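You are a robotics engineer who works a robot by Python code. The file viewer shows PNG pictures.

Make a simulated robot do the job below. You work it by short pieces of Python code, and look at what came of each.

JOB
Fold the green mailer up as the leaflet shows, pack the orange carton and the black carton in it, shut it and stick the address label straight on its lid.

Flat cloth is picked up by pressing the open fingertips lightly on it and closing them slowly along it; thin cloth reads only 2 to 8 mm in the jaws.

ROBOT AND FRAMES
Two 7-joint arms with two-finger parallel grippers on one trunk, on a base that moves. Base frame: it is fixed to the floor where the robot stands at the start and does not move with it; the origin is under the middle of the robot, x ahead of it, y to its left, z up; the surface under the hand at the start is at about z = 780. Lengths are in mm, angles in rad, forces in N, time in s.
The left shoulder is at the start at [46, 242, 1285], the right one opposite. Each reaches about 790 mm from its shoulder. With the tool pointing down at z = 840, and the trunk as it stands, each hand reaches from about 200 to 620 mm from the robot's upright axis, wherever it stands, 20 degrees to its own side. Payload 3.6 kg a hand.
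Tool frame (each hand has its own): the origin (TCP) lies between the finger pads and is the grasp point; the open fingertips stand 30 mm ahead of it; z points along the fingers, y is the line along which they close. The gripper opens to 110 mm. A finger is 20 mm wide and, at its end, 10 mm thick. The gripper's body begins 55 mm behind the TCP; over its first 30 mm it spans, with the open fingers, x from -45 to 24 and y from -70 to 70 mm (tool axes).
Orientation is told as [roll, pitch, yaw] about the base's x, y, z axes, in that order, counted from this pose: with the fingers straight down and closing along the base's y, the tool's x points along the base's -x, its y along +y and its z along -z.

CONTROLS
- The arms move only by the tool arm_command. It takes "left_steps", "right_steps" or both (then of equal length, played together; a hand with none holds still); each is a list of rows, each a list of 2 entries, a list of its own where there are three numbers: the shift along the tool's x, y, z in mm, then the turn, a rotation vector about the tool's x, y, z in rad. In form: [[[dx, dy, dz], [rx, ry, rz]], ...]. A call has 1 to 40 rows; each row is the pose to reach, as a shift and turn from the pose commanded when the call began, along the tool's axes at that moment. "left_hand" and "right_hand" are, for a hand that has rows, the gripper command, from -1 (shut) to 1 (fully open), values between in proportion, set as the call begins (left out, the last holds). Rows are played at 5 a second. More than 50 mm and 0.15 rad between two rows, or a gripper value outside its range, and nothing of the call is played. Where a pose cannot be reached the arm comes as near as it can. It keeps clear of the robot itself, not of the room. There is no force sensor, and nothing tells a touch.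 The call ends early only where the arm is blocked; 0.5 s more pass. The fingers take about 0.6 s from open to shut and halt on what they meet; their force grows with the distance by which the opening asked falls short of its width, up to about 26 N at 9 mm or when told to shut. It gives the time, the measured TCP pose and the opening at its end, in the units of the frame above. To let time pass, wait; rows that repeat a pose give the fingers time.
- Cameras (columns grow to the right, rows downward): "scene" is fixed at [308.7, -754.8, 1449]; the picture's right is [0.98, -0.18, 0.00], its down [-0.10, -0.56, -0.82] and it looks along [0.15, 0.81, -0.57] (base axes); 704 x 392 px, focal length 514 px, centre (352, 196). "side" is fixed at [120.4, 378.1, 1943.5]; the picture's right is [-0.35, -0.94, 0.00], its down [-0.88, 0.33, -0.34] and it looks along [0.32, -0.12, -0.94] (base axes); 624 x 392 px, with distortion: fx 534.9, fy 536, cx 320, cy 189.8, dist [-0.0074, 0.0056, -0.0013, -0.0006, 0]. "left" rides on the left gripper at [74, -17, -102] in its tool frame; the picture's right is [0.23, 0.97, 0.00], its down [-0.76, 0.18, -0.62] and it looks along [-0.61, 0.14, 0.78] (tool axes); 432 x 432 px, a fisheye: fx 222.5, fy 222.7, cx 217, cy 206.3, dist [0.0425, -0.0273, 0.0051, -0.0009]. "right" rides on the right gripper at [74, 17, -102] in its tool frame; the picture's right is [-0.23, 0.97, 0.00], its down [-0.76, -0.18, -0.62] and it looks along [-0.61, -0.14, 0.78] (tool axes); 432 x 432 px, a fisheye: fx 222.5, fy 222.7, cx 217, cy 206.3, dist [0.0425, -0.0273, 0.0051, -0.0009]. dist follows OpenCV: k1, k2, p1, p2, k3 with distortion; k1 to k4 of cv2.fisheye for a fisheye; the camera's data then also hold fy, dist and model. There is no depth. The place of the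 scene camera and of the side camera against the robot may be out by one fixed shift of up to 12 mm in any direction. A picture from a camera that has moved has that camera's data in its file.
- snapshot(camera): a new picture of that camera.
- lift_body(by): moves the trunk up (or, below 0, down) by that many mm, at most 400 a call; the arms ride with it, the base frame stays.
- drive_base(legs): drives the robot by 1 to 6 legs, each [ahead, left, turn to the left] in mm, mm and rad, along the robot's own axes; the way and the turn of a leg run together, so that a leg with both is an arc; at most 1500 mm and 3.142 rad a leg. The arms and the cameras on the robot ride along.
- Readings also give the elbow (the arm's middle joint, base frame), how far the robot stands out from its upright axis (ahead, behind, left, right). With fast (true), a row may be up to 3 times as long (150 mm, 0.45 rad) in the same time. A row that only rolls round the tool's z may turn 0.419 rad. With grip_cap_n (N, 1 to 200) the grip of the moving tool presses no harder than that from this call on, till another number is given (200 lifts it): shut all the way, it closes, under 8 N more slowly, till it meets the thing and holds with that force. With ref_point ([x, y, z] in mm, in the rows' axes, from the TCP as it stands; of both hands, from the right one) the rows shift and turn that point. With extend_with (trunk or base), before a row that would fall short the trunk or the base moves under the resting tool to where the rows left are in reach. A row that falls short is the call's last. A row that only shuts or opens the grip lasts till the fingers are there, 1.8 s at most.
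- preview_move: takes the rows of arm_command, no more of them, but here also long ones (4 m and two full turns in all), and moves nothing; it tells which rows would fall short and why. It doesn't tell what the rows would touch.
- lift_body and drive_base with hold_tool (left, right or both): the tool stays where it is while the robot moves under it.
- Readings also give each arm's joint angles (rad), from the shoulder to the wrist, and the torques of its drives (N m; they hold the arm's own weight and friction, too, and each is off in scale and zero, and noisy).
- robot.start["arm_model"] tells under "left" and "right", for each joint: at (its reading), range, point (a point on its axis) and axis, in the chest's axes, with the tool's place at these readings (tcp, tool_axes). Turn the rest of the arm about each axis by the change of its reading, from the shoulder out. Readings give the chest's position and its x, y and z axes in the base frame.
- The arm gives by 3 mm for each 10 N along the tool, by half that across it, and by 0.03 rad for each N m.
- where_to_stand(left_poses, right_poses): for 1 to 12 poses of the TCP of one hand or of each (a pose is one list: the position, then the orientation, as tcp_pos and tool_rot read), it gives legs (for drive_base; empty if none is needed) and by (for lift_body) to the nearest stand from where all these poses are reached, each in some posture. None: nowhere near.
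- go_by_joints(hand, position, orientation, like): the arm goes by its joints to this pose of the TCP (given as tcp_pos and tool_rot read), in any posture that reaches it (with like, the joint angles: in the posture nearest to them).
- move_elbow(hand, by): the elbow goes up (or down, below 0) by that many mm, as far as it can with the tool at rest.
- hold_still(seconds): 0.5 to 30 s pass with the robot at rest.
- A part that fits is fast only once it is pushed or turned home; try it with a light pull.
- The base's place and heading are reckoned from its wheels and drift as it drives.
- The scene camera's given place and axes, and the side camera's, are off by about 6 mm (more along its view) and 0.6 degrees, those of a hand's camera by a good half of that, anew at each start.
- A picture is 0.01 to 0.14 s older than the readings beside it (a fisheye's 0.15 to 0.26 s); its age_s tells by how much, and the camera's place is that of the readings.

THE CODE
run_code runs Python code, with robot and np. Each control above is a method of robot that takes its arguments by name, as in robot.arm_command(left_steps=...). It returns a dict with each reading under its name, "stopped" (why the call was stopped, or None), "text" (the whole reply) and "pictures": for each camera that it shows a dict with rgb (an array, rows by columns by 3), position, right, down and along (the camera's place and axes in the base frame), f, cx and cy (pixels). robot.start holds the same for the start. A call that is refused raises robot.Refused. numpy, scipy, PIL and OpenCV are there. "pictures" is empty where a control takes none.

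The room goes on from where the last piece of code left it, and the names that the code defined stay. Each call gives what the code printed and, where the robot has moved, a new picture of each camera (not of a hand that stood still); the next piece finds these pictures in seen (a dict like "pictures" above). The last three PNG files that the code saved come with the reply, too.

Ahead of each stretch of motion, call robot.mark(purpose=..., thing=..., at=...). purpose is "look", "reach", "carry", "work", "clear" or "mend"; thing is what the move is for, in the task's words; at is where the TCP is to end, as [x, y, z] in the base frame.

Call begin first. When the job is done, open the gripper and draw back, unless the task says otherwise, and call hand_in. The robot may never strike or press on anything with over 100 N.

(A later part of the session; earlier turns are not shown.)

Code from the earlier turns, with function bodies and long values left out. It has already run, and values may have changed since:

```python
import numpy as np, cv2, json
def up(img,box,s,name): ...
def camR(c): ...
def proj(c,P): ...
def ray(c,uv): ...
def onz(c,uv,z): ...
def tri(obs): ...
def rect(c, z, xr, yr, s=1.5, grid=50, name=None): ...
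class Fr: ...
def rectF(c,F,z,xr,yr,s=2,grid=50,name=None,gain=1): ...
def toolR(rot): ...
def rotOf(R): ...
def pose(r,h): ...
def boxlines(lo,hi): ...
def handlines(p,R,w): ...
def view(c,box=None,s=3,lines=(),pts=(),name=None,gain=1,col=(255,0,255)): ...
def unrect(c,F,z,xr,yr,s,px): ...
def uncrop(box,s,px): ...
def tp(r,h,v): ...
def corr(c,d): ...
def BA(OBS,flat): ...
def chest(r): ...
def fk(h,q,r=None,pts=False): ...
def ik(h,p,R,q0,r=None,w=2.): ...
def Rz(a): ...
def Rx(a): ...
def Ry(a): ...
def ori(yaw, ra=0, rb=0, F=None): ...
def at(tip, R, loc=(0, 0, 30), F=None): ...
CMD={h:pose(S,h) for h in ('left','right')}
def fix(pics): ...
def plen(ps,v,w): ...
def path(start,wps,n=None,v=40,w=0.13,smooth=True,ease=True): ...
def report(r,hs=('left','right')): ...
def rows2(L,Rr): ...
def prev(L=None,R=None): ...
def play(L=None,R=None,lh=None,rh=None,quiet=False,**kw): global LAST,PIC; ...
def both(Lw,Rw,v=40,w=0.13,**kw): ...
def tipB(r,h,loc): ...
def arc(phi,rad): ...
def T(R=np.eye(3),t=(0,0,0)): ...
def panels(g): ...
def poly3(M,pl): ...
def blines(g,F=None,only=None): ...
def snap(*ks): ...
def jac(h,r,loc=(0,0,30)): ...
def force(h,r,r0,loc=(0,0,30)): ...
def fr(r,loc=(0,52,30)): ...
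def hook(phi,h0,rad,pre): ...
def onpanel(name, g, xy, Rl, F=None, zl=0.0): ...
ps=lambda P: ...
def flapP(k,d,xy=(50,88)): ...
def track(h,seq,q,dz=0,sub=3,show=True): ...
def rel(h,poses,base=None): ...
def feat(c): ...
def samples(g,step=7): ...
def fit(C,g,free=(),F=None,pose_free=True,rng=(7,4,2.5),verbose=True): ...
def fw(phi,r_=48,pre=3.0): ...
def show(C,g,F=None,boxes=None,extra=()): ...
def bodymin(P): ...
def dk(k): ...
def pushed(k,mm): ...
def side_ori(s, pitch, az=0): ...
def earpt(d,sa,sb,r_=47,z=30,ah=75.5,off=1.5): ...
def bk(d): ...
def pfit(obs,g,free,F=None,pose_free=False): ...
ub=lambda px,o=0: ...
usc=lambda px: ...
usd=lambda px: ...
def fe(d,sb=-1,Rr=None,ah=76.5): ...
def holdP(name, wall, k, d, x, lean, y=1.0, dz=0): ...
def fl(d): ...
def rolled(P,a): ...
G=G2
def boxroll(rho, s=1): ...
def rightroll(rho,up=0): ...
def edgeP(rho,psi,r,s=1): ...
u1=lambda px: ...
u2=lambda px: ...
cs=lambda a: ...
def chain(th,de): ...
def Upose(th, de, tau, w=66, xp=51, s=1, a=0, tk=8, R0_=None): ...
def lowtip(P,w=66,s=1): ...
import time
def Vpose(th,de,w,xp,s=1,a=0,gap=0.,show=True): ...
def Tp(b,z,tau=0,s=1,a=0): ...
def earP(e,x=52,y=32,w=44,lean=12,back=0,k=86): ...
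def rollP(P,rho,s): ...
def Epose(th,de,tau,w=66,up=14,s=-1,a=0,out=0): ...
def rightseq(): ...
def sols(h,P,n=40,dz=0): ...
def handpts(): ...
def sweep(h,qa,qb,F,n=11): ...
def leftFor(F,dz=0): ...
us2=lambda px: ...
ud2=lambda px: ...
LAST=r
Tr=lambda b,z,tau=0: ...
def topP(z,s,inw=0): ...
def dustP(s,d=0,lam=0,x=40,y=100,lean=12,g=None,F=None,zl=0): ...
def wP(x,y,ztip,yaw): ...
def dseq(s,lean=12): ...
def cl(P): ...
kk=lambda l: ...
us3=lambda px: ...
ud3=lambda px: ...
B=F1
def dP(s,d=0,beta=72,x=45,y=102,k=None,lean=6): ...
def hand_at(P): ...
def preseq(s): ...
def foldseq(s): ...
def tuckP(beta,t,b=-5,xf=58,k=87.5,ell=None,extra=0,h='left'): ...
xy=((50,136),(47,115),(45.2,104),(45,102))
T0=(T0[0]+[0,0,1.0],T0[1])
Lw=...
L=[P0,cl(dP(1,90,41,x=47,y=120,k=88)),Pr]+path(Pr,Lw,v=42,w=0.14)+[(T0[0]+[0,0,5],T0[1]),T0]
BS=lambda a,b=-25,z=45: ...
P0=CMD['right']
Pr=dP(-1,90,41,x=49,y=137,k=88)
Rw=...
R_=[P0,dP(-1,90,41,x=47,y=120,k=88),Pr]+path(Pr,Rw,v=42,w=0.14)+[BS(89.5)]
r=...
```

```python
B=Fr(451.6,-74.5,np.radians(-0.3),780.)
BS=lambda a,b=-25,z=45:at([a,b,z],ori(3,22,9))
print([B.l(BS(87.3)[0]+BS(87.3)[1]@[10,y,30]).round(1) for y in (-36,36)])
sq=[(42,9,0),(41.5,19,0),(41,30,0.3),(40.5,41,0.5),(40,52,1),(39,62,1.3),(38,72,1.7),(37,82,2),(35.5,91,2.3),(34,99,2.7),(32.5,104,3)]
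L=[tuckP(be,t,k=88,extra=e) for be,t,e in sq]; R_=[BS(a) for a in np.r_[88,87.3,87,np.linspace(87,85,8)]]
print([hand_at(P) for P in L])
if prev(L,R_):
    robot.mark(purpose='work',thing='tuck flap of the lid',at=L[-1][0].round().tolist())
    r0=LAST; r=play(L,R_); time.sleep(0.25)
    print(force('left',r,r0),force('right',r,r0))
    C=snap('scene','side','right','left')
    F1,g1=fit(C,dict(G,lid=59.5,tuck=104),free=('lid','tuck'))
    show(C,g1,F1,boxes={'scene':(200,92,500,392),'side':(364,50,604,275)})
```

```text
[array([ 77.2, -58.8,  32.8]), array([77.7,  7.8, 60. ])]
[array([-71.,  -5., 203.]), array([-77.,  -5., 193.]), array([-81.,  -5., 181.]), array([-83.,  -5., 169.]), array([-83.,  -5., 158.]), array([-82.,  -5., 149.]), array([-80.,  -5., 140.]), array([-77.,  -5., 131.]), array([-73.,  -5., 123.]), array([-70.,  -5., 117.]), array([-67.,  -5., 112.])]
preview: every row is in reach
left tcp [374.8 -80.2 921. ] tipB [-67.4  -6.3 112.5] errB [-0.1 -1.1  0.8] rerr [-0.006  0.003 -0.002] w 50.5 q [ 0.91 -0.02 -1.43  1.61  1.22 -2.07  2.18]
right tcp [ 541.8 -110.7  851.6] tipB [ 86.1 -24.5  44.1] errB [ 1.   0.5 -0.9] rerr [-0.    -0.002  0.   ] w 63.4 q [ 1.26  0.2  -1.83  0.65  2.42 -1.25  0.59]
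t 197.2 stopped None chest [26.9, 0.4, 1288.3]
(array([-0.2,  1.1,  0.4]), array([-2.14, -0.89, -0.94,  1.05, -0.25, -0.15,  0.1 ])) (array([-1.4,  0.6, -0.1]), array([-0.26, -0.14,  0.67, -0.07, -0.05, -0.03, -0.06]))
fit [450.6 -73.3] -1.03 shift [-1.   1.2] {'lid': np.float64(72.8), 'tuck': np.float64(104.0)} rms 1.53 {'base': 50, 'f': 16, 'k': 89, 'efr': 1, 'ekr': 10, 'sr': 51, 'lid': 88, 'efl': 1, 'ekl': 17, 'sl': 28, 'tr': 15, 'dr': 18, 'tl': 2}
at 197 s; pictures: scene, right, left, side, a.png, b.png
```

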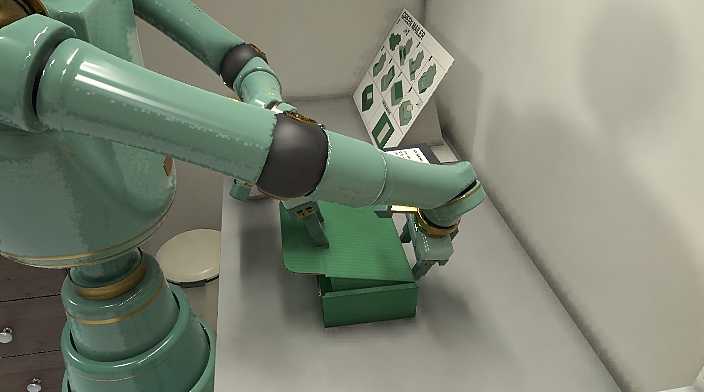

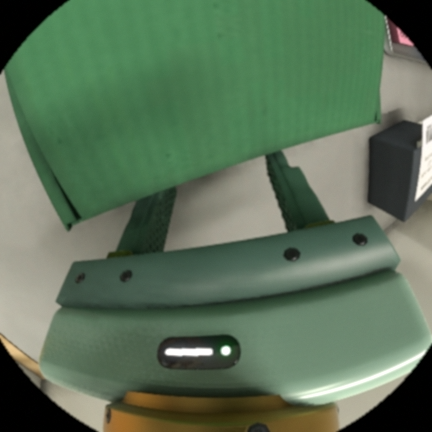

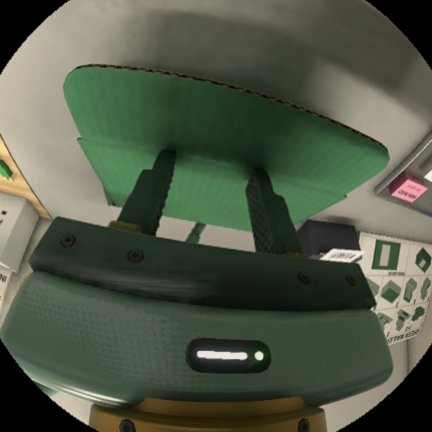

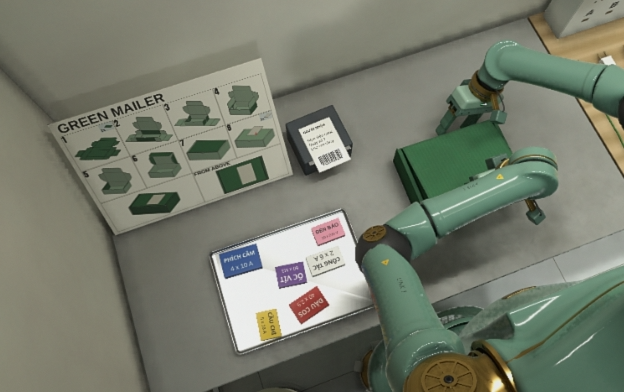

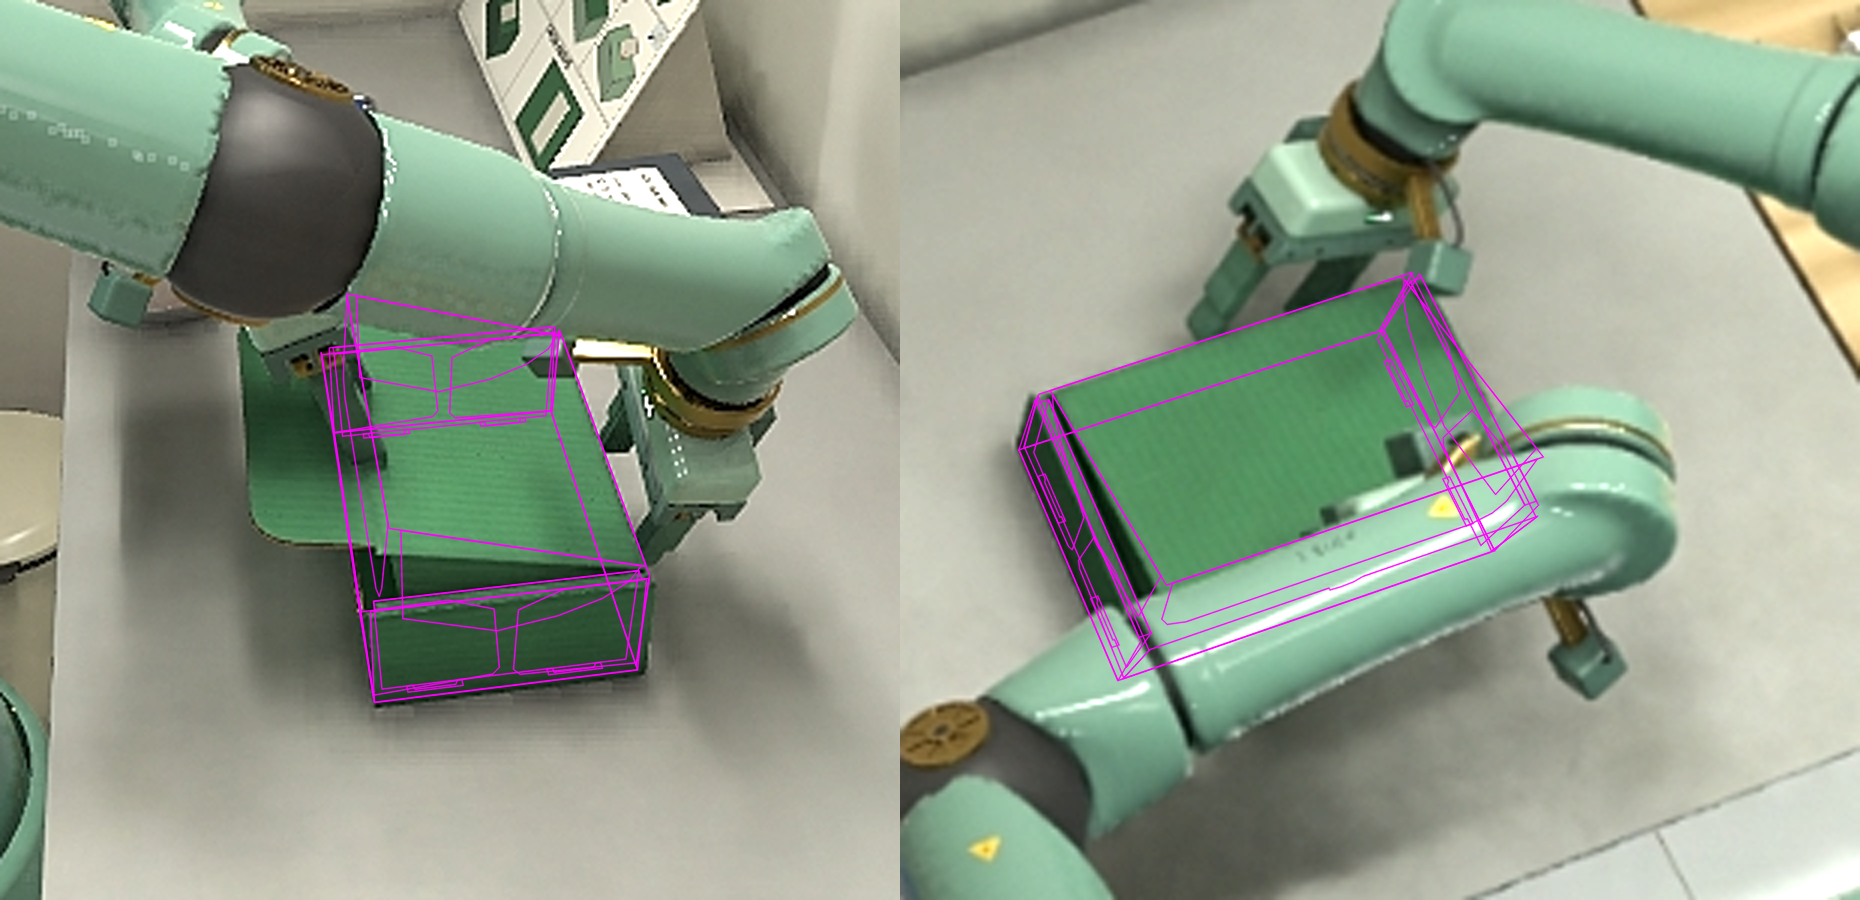

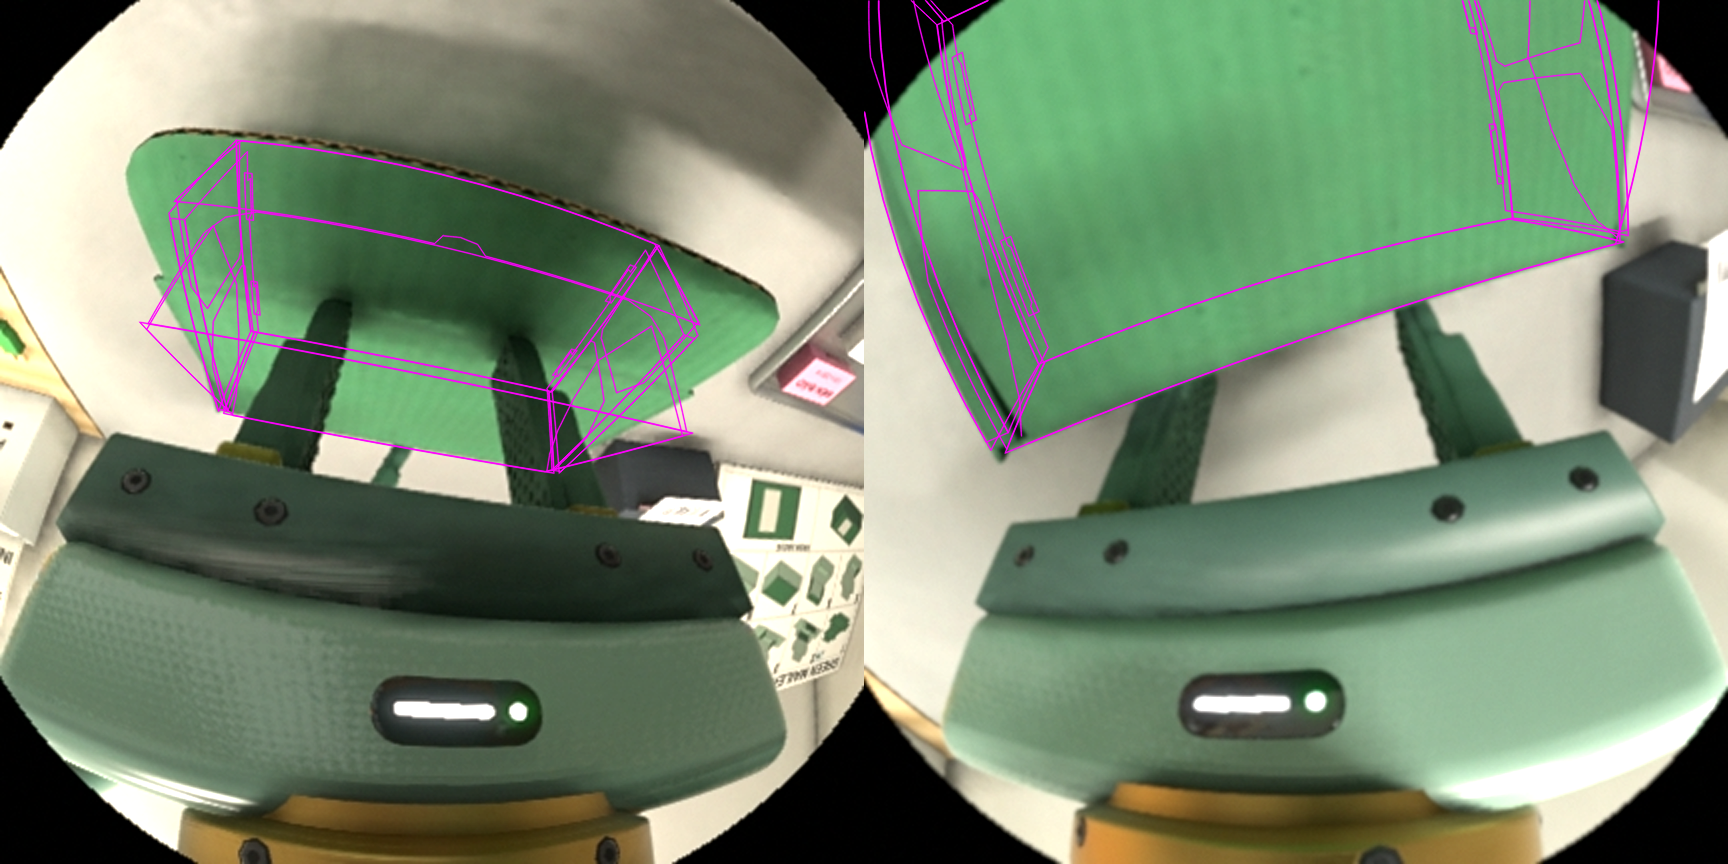

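```python
fr_=lambda g:np.array([-np.cos(np.radians(g)),np.sin(np.radians(g))])
def Hh(k=88.5): return np.array([74.5+70.5*np.cos(np.radians(k)),1.8+70.5*np.sin(np.radians(k))])
def lidP(beta,r,ell,up=0,b=-5):
    # front corner of the fingertips on the lid's (or flat tuck flap's) outer face, r from the hinge
    p=Hh()+r*fr_(beta)+(1.2+up)*fr_(beta+90); return at([p[0],b,p[1]],ori(0,0,-ell),(10,0,30))
c=tipB(LAST,'left',(10,0,30)); d=c[[0,2]]-Hh(); r_=np.hypot(*d); be=np.degrees(np.arctan2(d[1],-d[0])); print(r_,be)
sq=[(9,r_,17),(5,r_,16)]+[(4,r_,16)]*8+[(8,r_,17),(15,r_+4,19),(22,r_+9,21),(29,r_+15,23),(35,r_+21,25),(41,r_+27,27),(46,r_+33,29),(51,r_+39,31),(54,r_+44,32)]
L=[lidP(*q) for q in sq]; R_=[BS(87)]*len(L)
print([hand_at(P) for P in L])
if prev(L,R_):
    robot.mark(purpose='mend',thing='lid and its unfolded tuck flap',at=L[-1][0].round().tolist())
    r=play(L,R_); time.sleep(0.3)
    C=snap('scene','side','right','left')
    show(C,dict(G,lid=47,tuck=2),B,boxes={'scene':(200,92,500,392),'side':(364,50,604,275)})
```

```text
157.7219743594732 13.606383837275565
[array([-70.,  -5., 101.]), array([-71.,  -5.,  90.]), array([-71.,  -5.,  87.]), array([-71.,  -5.,  87.]), array([-71.,  -5.,  87.]), array([-71.,  -5.,  87.]), array([-71.,  -5.,  87.]), array([-71.,  -5.,  87.]), array([-71.,  -5.,  87.]), array([-71.,  -5.,  87.]), array([-70.,  -5.,  98.]), array([-70.,  -5., 119.]), array([-68.,  -5., 139.]), array([-65.,  -5., 161.]), array([-60.,  -5., 180.]), array([-53.,  -5., 199.]), array([-47.,  -5., 215.]), array([-38.,  -5., 231.]), array([-33.,  -5., 241.])]
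preview: every row is in reach
left tcp [ 402.6  -79.5 1047.9] tipB [-33.1  -5.4 242.4] errB [-0.3 -0.3  1. ] rerr [-0.006  0.002 -0.001] w 50.5 q [ 1.09 -0.04 -1.35  1.81  1.43 -2.47  2.45]
right tcp [ 542.5 -112.6  852.7] tipB [ 86.7 -26.4  45.2] errB [-0.3 -1.4  0.2] rerr [0.001 0.002 0.001] w 63.4 q [ 1.26  0.19 -1.82  0.64  2.42 -1.26  0.59]
t 201.4 stopped None chest [26.9, 0.3, 1288.3]
at 201 s; pictures: scene, left, side, a.png, b.png
```

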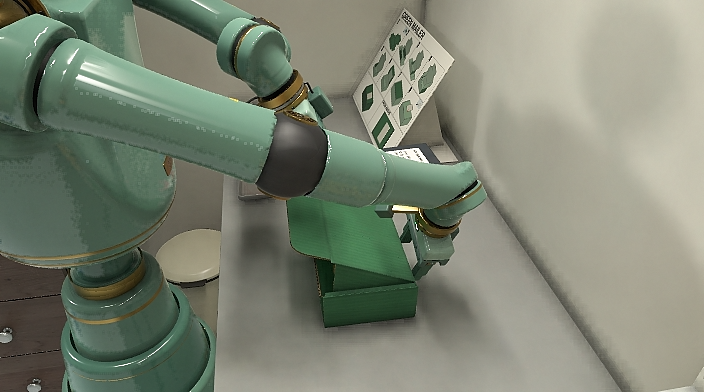

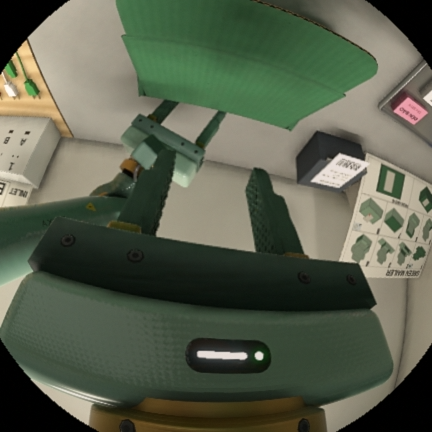

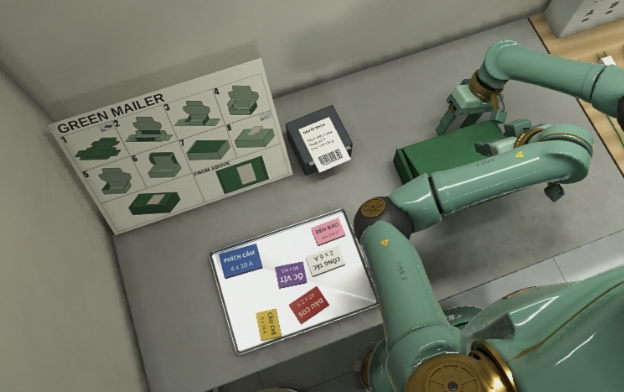

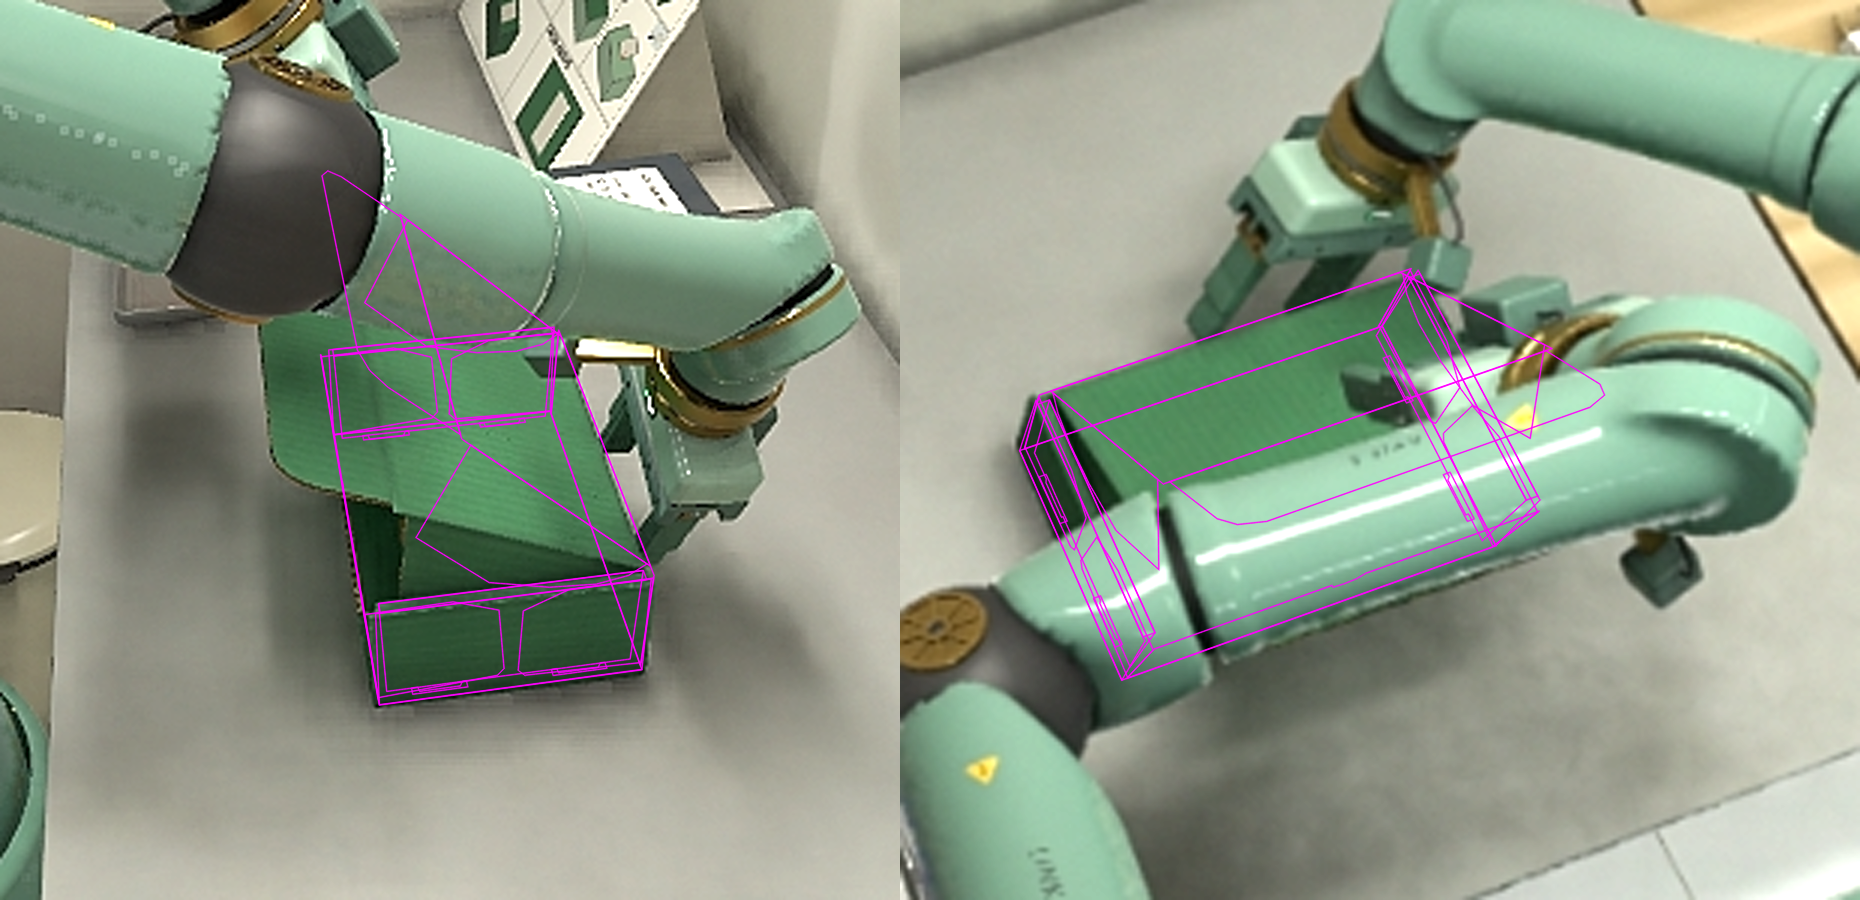

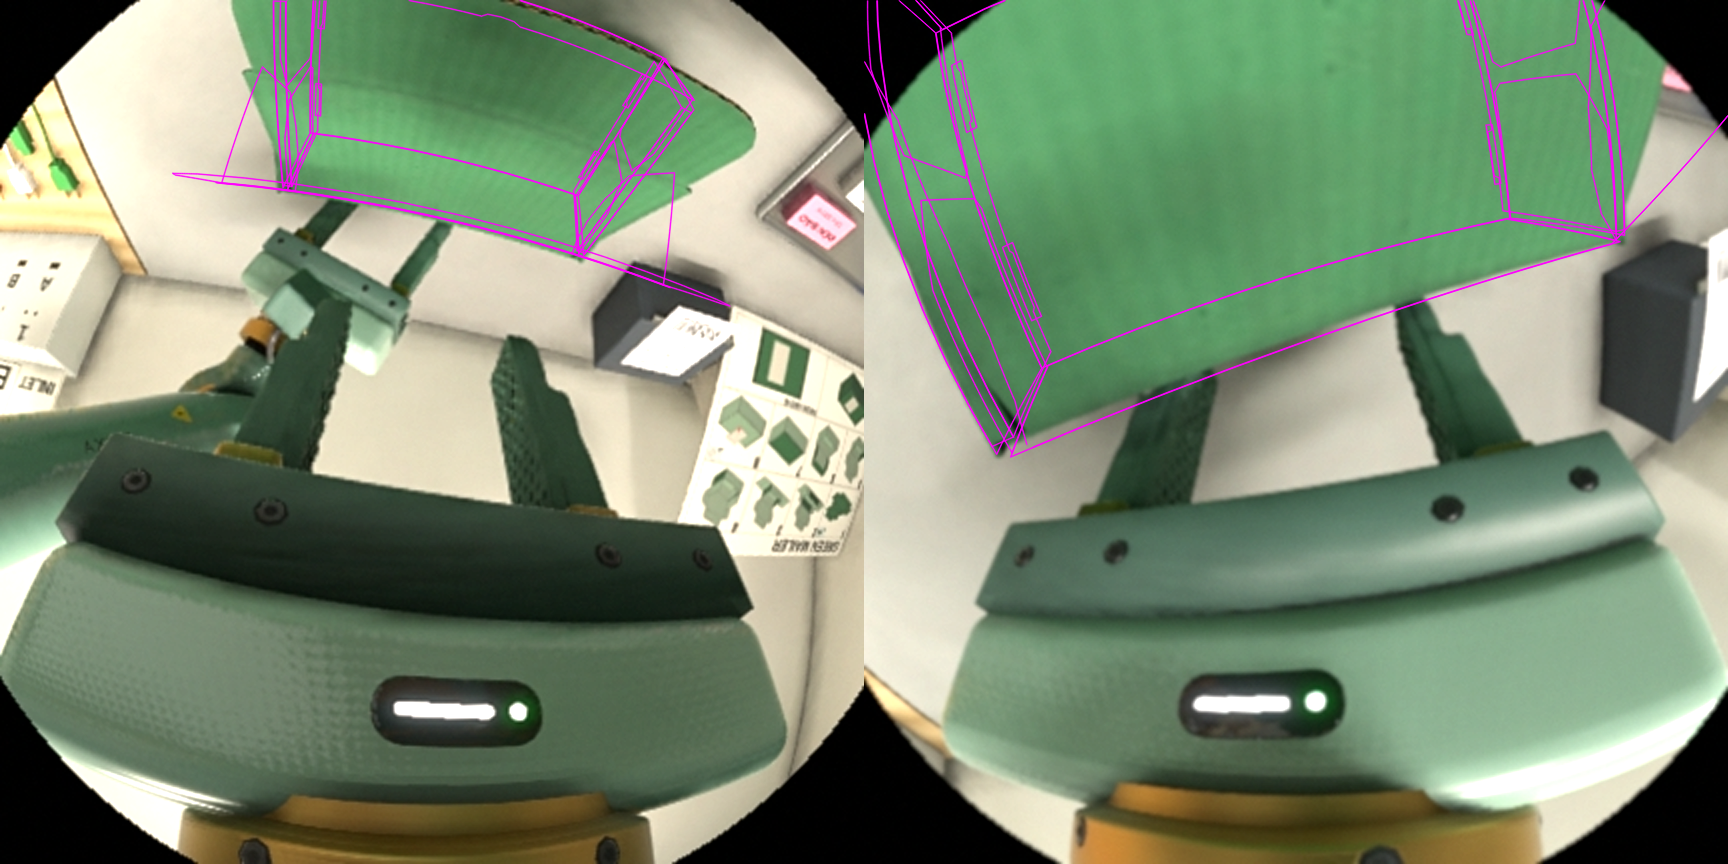

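```python
F1,g1=fit(C,dict(G,k=89.5,lid=67,tuck=5,dl=88,dr=88),free=('lid','tuck','k'))
B=F1; G.update(g1); beta=180-G['k']-G['lid']; print('beta',beta)
def edge_pt(g): return (panels(g)['tuck'][0]@[65,0,0,1])[:3]
E=edge_pt(G); print(E)
def sideP(a,z,lb,up=12,b=-8): return at([a,b,z],ori(0,0,lb),(-10,0,30-up))
Lw=[at([-95,-6,222],ori(0,0,-14)),at([-146,-8,182],ori(0,0,6)),sideP(E[0]-10,E[2]+5,15)]
L=path(CMD['left'],Lw,v=38,w=0.14); print([hand_at(P) for P in L])
R_=path(CMD['right'],[BS(87,-25,50)],n=len(L))
print([B.l(R_[-1][0]+R_[-1][1]@[10,y,30]).round(1) for y in (-36,36)],[tipB(LAST,'right',(10,y,30)) for y in (-36,36)])
prev(L,R_)
show(C,G,B,boxes={'scene':(200,92,500,392),'side':(364,50,604,275)})
```

```text
fit [454.5 -74.4] -0.68 shift [2.9 0.1] {'lid': np.float64(62.7), 'tuck': np.float64(6.4), 'k': np.float64(91.5)} rms 1.37 {'base': 39, 'f': 7, 'k': 97, 'efr': 2, 'ekr': 9, 'sr': 47, 'lid': 120, 'tuck': 34, 'ekl': 15, 'sl': 24, 'tr': 14, 'dr': 16, 'tl': 5, 'dl': 23}
beta 25.79076275896474
[-121.51     0.     158.003]
[array([-54.,  -6., 237.]), array([-80.,  -6., 229.]), array([-102.,   -6.,  218.]), array([-127.,   -7.,  205.]), array([-144.,   -8.,  188.]), array([-147.,   -8.,  167.]), array([-144.,   -8.,  154.])]
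[array([ 76.9, -58.8,  37.8]), array([77.4,  7.8, 65. ])] [array([ 74.06, -59.81,  33.01]), array([74.08,  6.84, 60.25])]
preview: every row is in reach
at 201 s; pictures: scene, side, a.png, b.png
```

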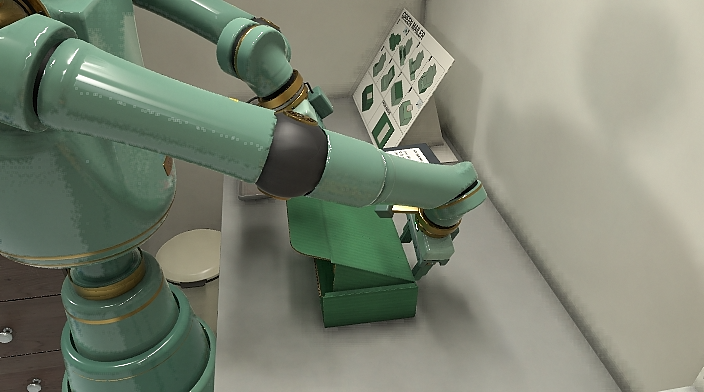

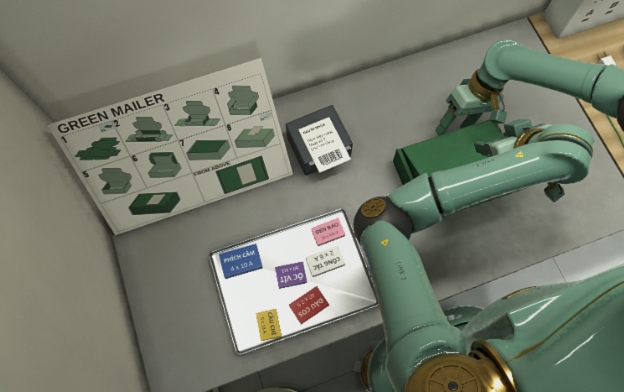

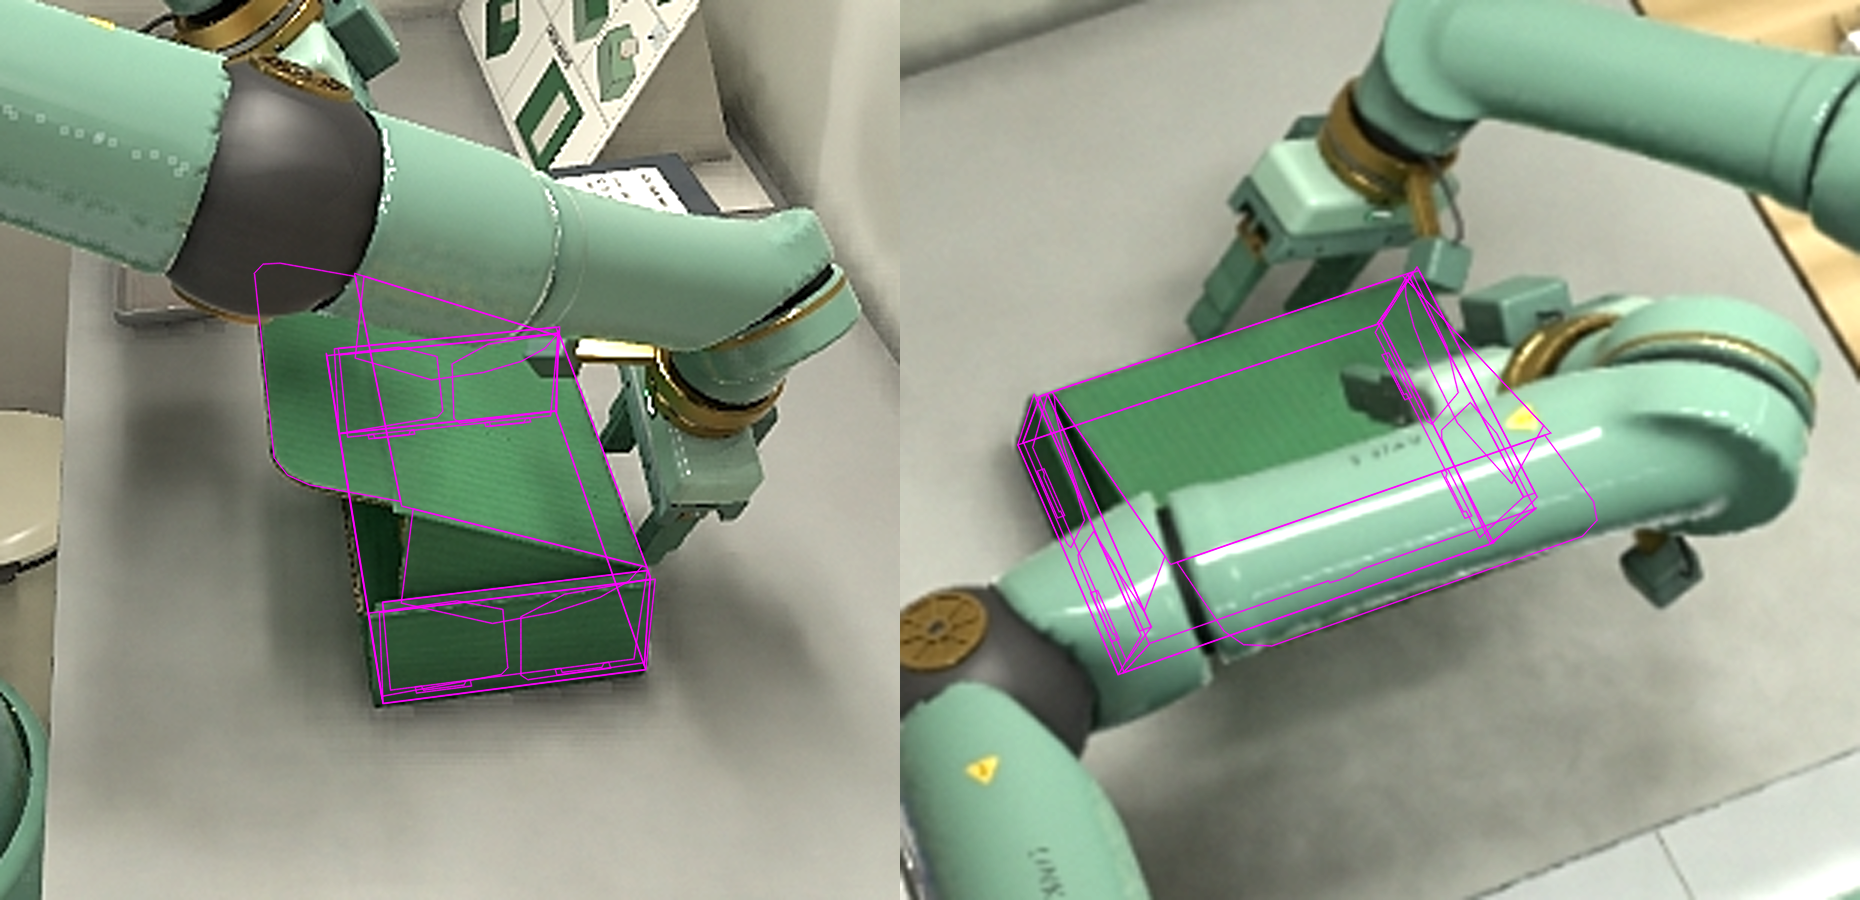

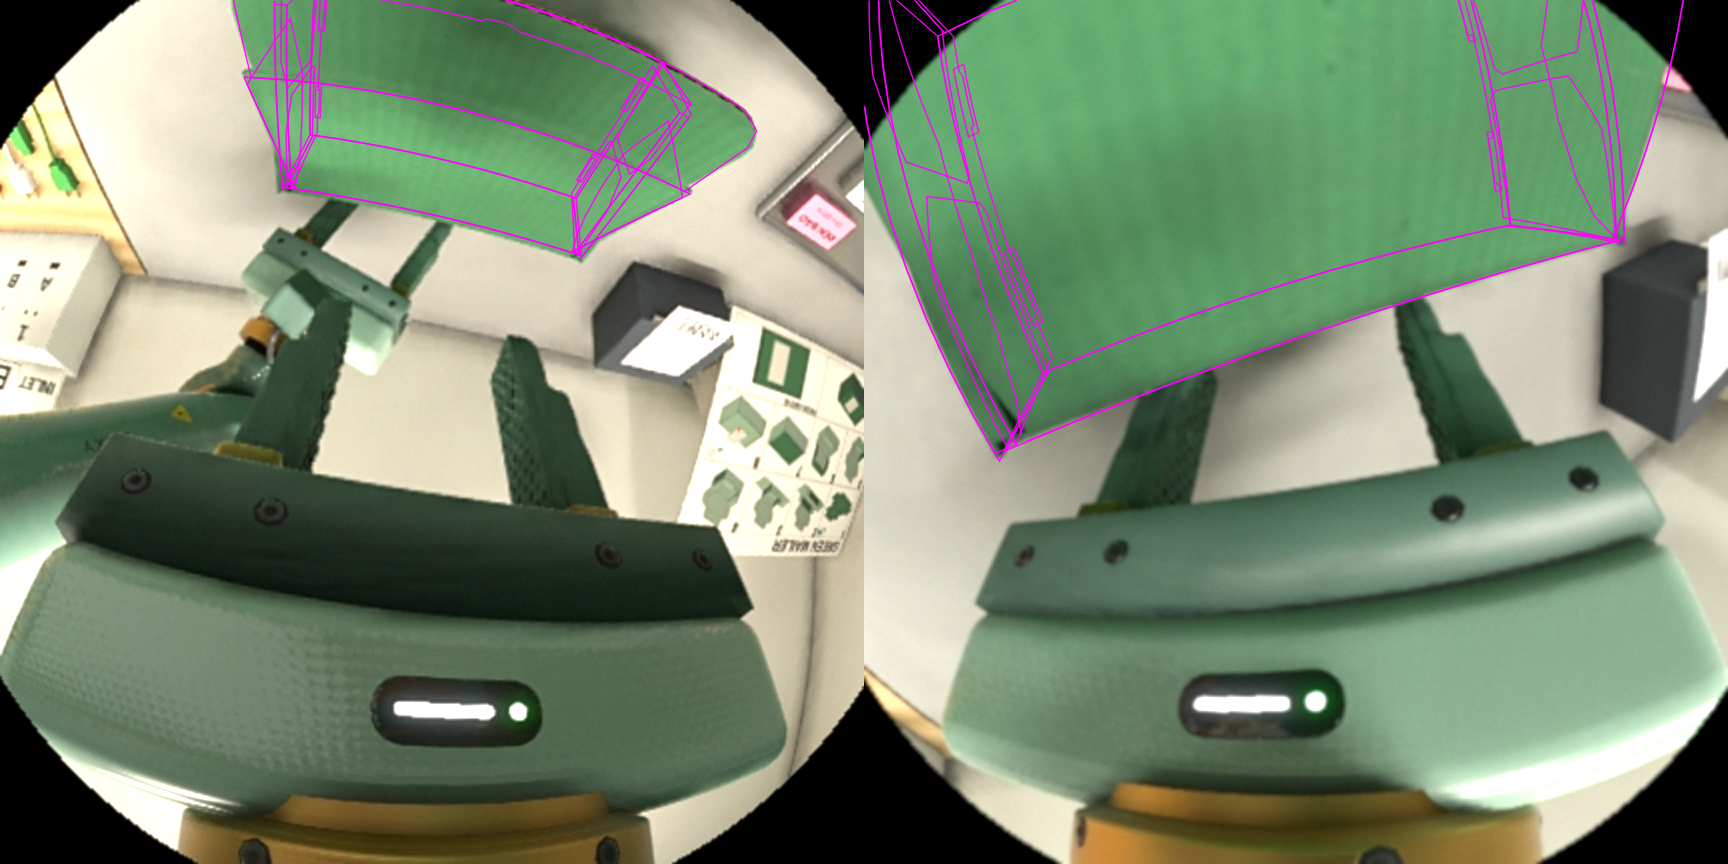

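```python
B=Fr(451.6,-74.4,np.radians(-0.5),780.); G.update(k=89.2,lid=65,tuck=6.4); H0=Hh(89.2)
def edgeP2(r,psi,lb,up=14): p=H0+r*fr_(psi); return sideP(p[0],p[1],lb,up)
Lw=[at([-92,-6,222],ori(0,0,-14)),at([-143,-8,182],ori(0,0,6)),edgeP2(221,24.2,15)]
La=path(CMD['left'],Lw,v=38,w=0.14)
sq=[(213,23.8,15),(208,23,15),(203,21.8,15),(197,20.8,14),(190,19.8,12.5),(182,18.8,10),(174,17.8,7),(166,16.8,4),(158,15.9,1.5),(151,15.3,0),(147,15,0)]
Lb=[edgeP2(*q) for q in sq]
Ra=path(CMD['right'],[BS(87.5,-25,50)],n=len(La)); Rb=[BS(a,-25,50) for a in np.r_[87,86,np.linspace(85,84.5,9)]]
if prev(La+Lb,Ra+Rb):
    robot.mark(purpose='work',thing='tuck flap of the lid',at=Lb[-1][0].round().tolist())
    r0=LAST; r=play(La+Lb,Ra+Rb); time.sleep(0.3)
    C=snap('scene','side','right','left'); pL,RL=pose(LAST,'left')
    show(C,dict(G,lid=50.8,tuck=99),B,boxes={'scene':(200,92,500,392),'side':(364,50,604,275)},extra=handlines(pL,RL,50))
```

```text
preview: every row is in reach
left tcp [374.6 -83.4 905.8] tipB [-77.2  -9.9  95.8] errB [-0.4 -1.7 -0.5] rerr [-0.007  0.01  -0.004] w 50.5 q [ 0.89 -0.08 -1.28  1.38  1.48 -2.09  1.99]
right tcp [ 542.4 -112.4  857.8] tipB [ 86.8 -25.9  50.3] errB [ 2.3 -1.   0.3] rerr [ 0.001 -0.002 -0.   ] w 63.4 q [ 1.27  0.22 -1.83  0.7   2.41 -1.24  0.62]
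t 205.3 stopped None chest [26.9, 0.3, 1288.3]
at 205 s; pictures: scene, right, left, side, a.png, b.png
```

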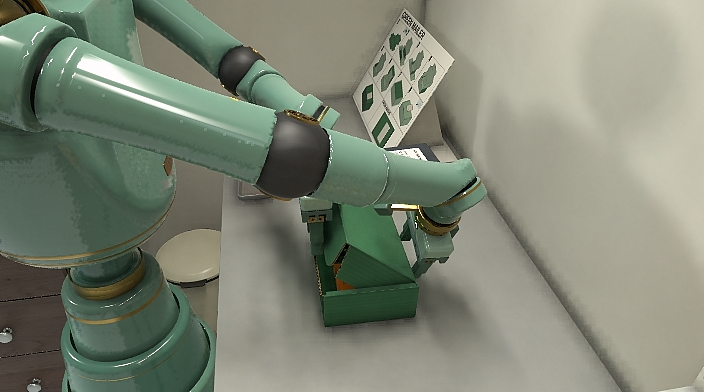

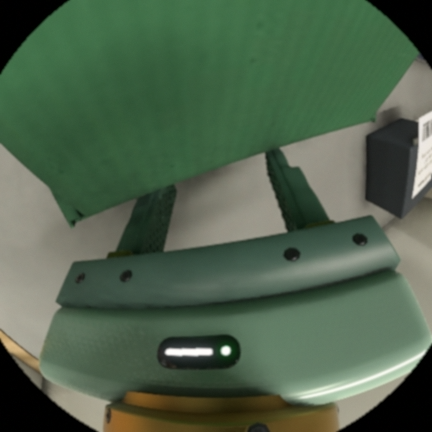

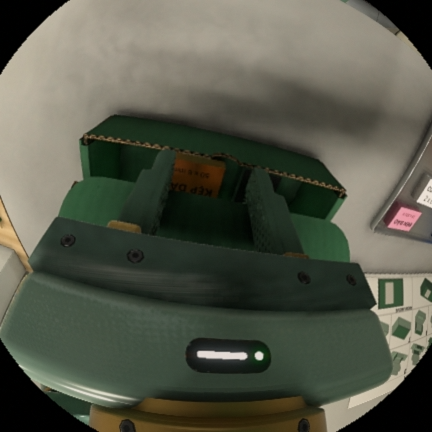

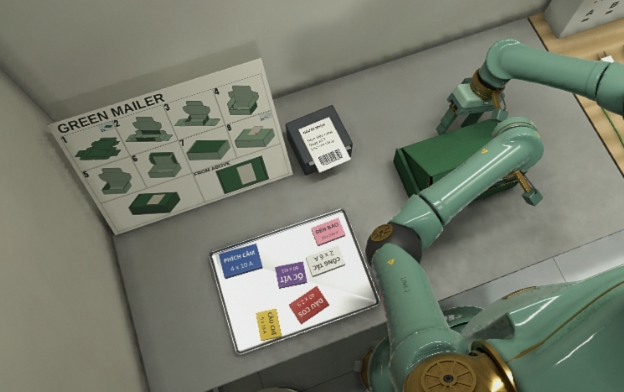

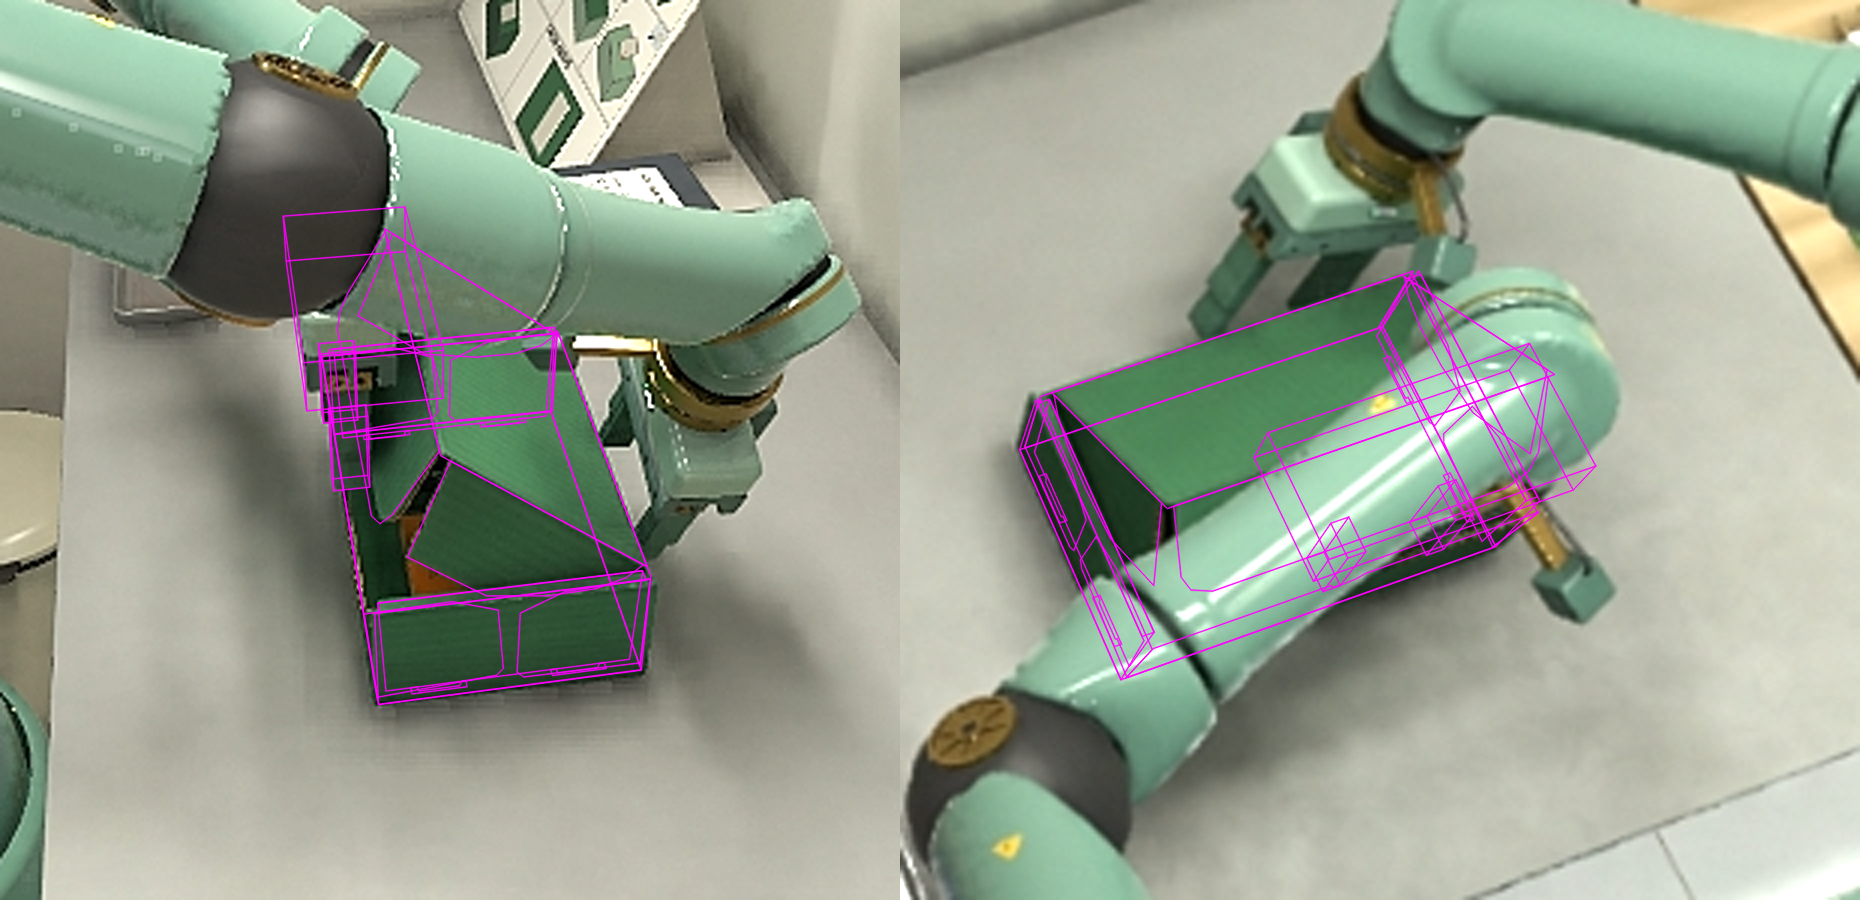

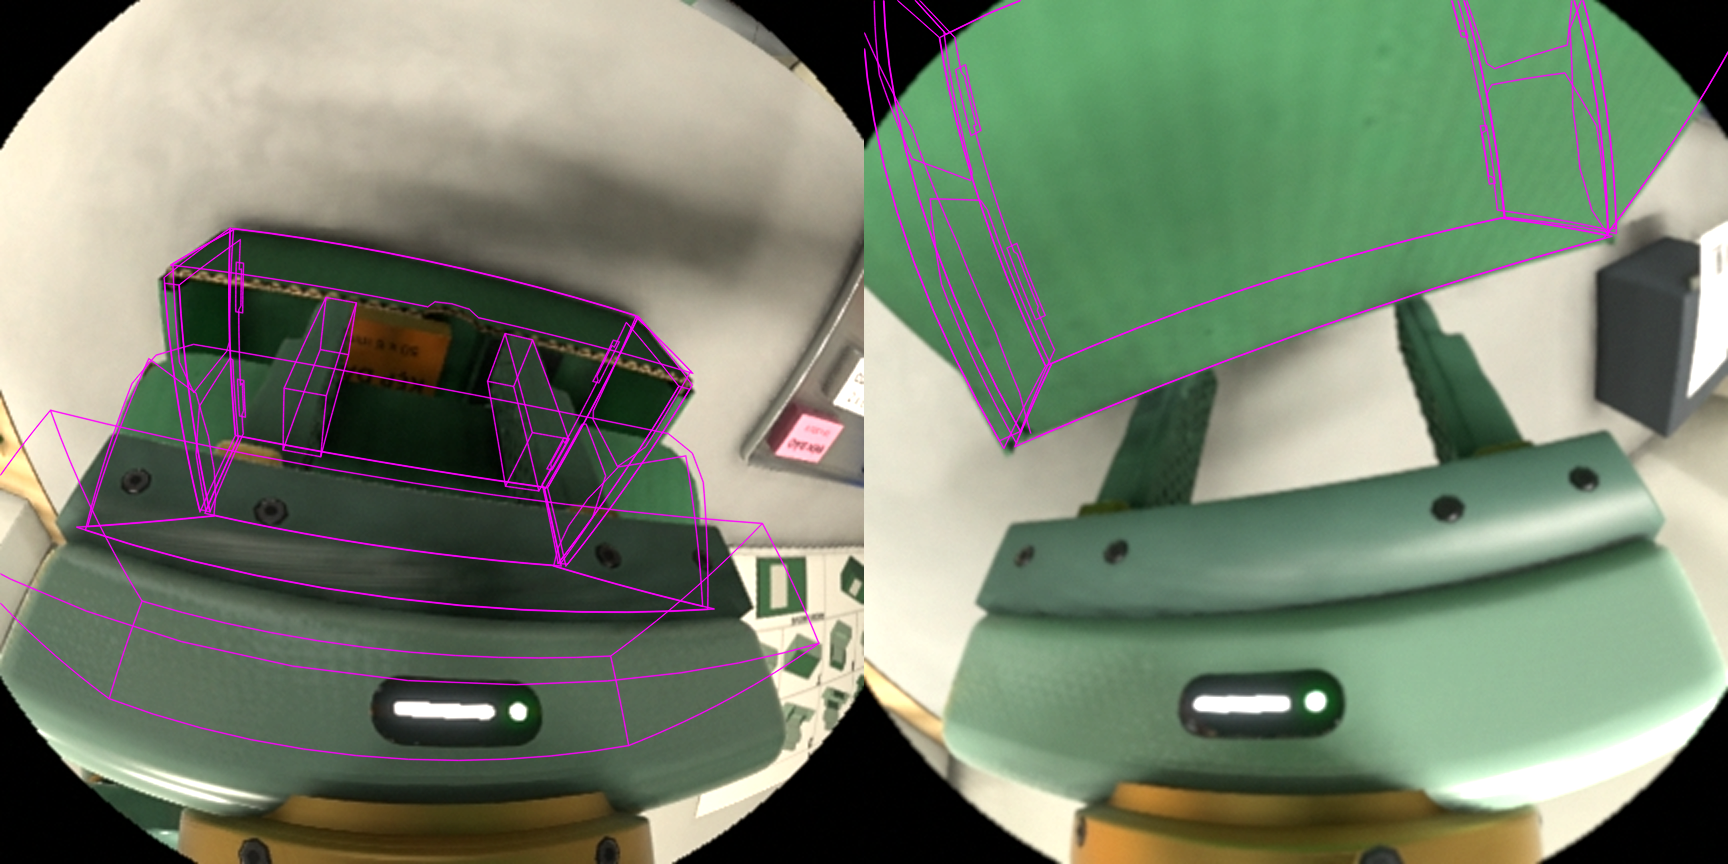

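```python
def epos(beta,t,x=65,k=89.2): return Hh(k)+147.5*fr_(beta)+x*fr_(beta-t)
def cornP(a,z,ell,b=-8): return at([a,b,z],ori(0,0,-ell),(-10,0,30))
L=[sideP(*(epos(38.5,t)+[-1.2,0]),-l,14) for t,l in ((93,1),(80,3),(67,5),(56,8))]+[cornP(-108,150,12),cornP(-104,164,16),cornP(-92,167,19)]
print([hand_at(P) for P in L])
R_=[BS(a,-25,50) for a in (85,85.5,86,86.5,86.5,86.5,86.5)]
if prev(L,R_):
    robot.mark(purpose='reach',thing='tuck flap of the lid',at=L[-1][0].round().tolist())
    r=play(L,R_); time.sleep(0.3)
    C=snap('scene','side','right','left'); pL,RL=pose(LAST,'left')
    F1,g1=fit(C,dict(G,lid=52,tuck=53),free=('lid','tuck'))
    show(C,g1,F1,boxes={'scene':(200,92,500,392),'side':(364,50,604,275)},extra=handlines(pL,RL,50))
```

```text
[array([-89.,  -8.,  97.]), array([-99.,  -8., 107.]), array([-107.,   -8.,  118.]), array([-111.,   -8.,  129.]), array([-118.,   -8.,  148.]), array([-114.,   -8.,  161.]), array([-101.,   -8.,  164.])]
preview: every row is in reach
left tcp [341.2 -82.3 972.9] tipB [-100.8   -9.   164.5] errB [ 0.9 -0.9  0.8] rerr [-0.005  0.009 -0.002] w 50.5 q [ 0.96 -0.03 -1.43  1.8   1.46 -2.35  2.46]
right tcp [ 541.9 -110.7  857.2] tipB [ 86.2 -24.2  49.8] errB [-0.2  0.7 -0.3] rerr [0.002 0.001 0.005] w 63.4 q [ 1.27  0.21 -1.83  0.68  2.41 -1.26  0.61]
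t 207.1 stopped None chest [27.0, 0.1, 1288.3]
fit [452.  -73.8] -0.87 shift [0.4 0.6] {'lid': np.float64(51.8), 'tuck': np.float64(41.7)} rms 1.43 {'base': 48, 'f': 34, 'k': 77, 'efr': 11, 'ekr': 8, 'sr': 50, 'lid': 84, 'tuck': 25, 'efl': 11, 'ekl': 15, 'sl': 39, 'tr': 9, 'dr': 20, 'tl': 7, 'dl': 10}
at 207 s; pictures: scene, left, side, a.png, b.png
```

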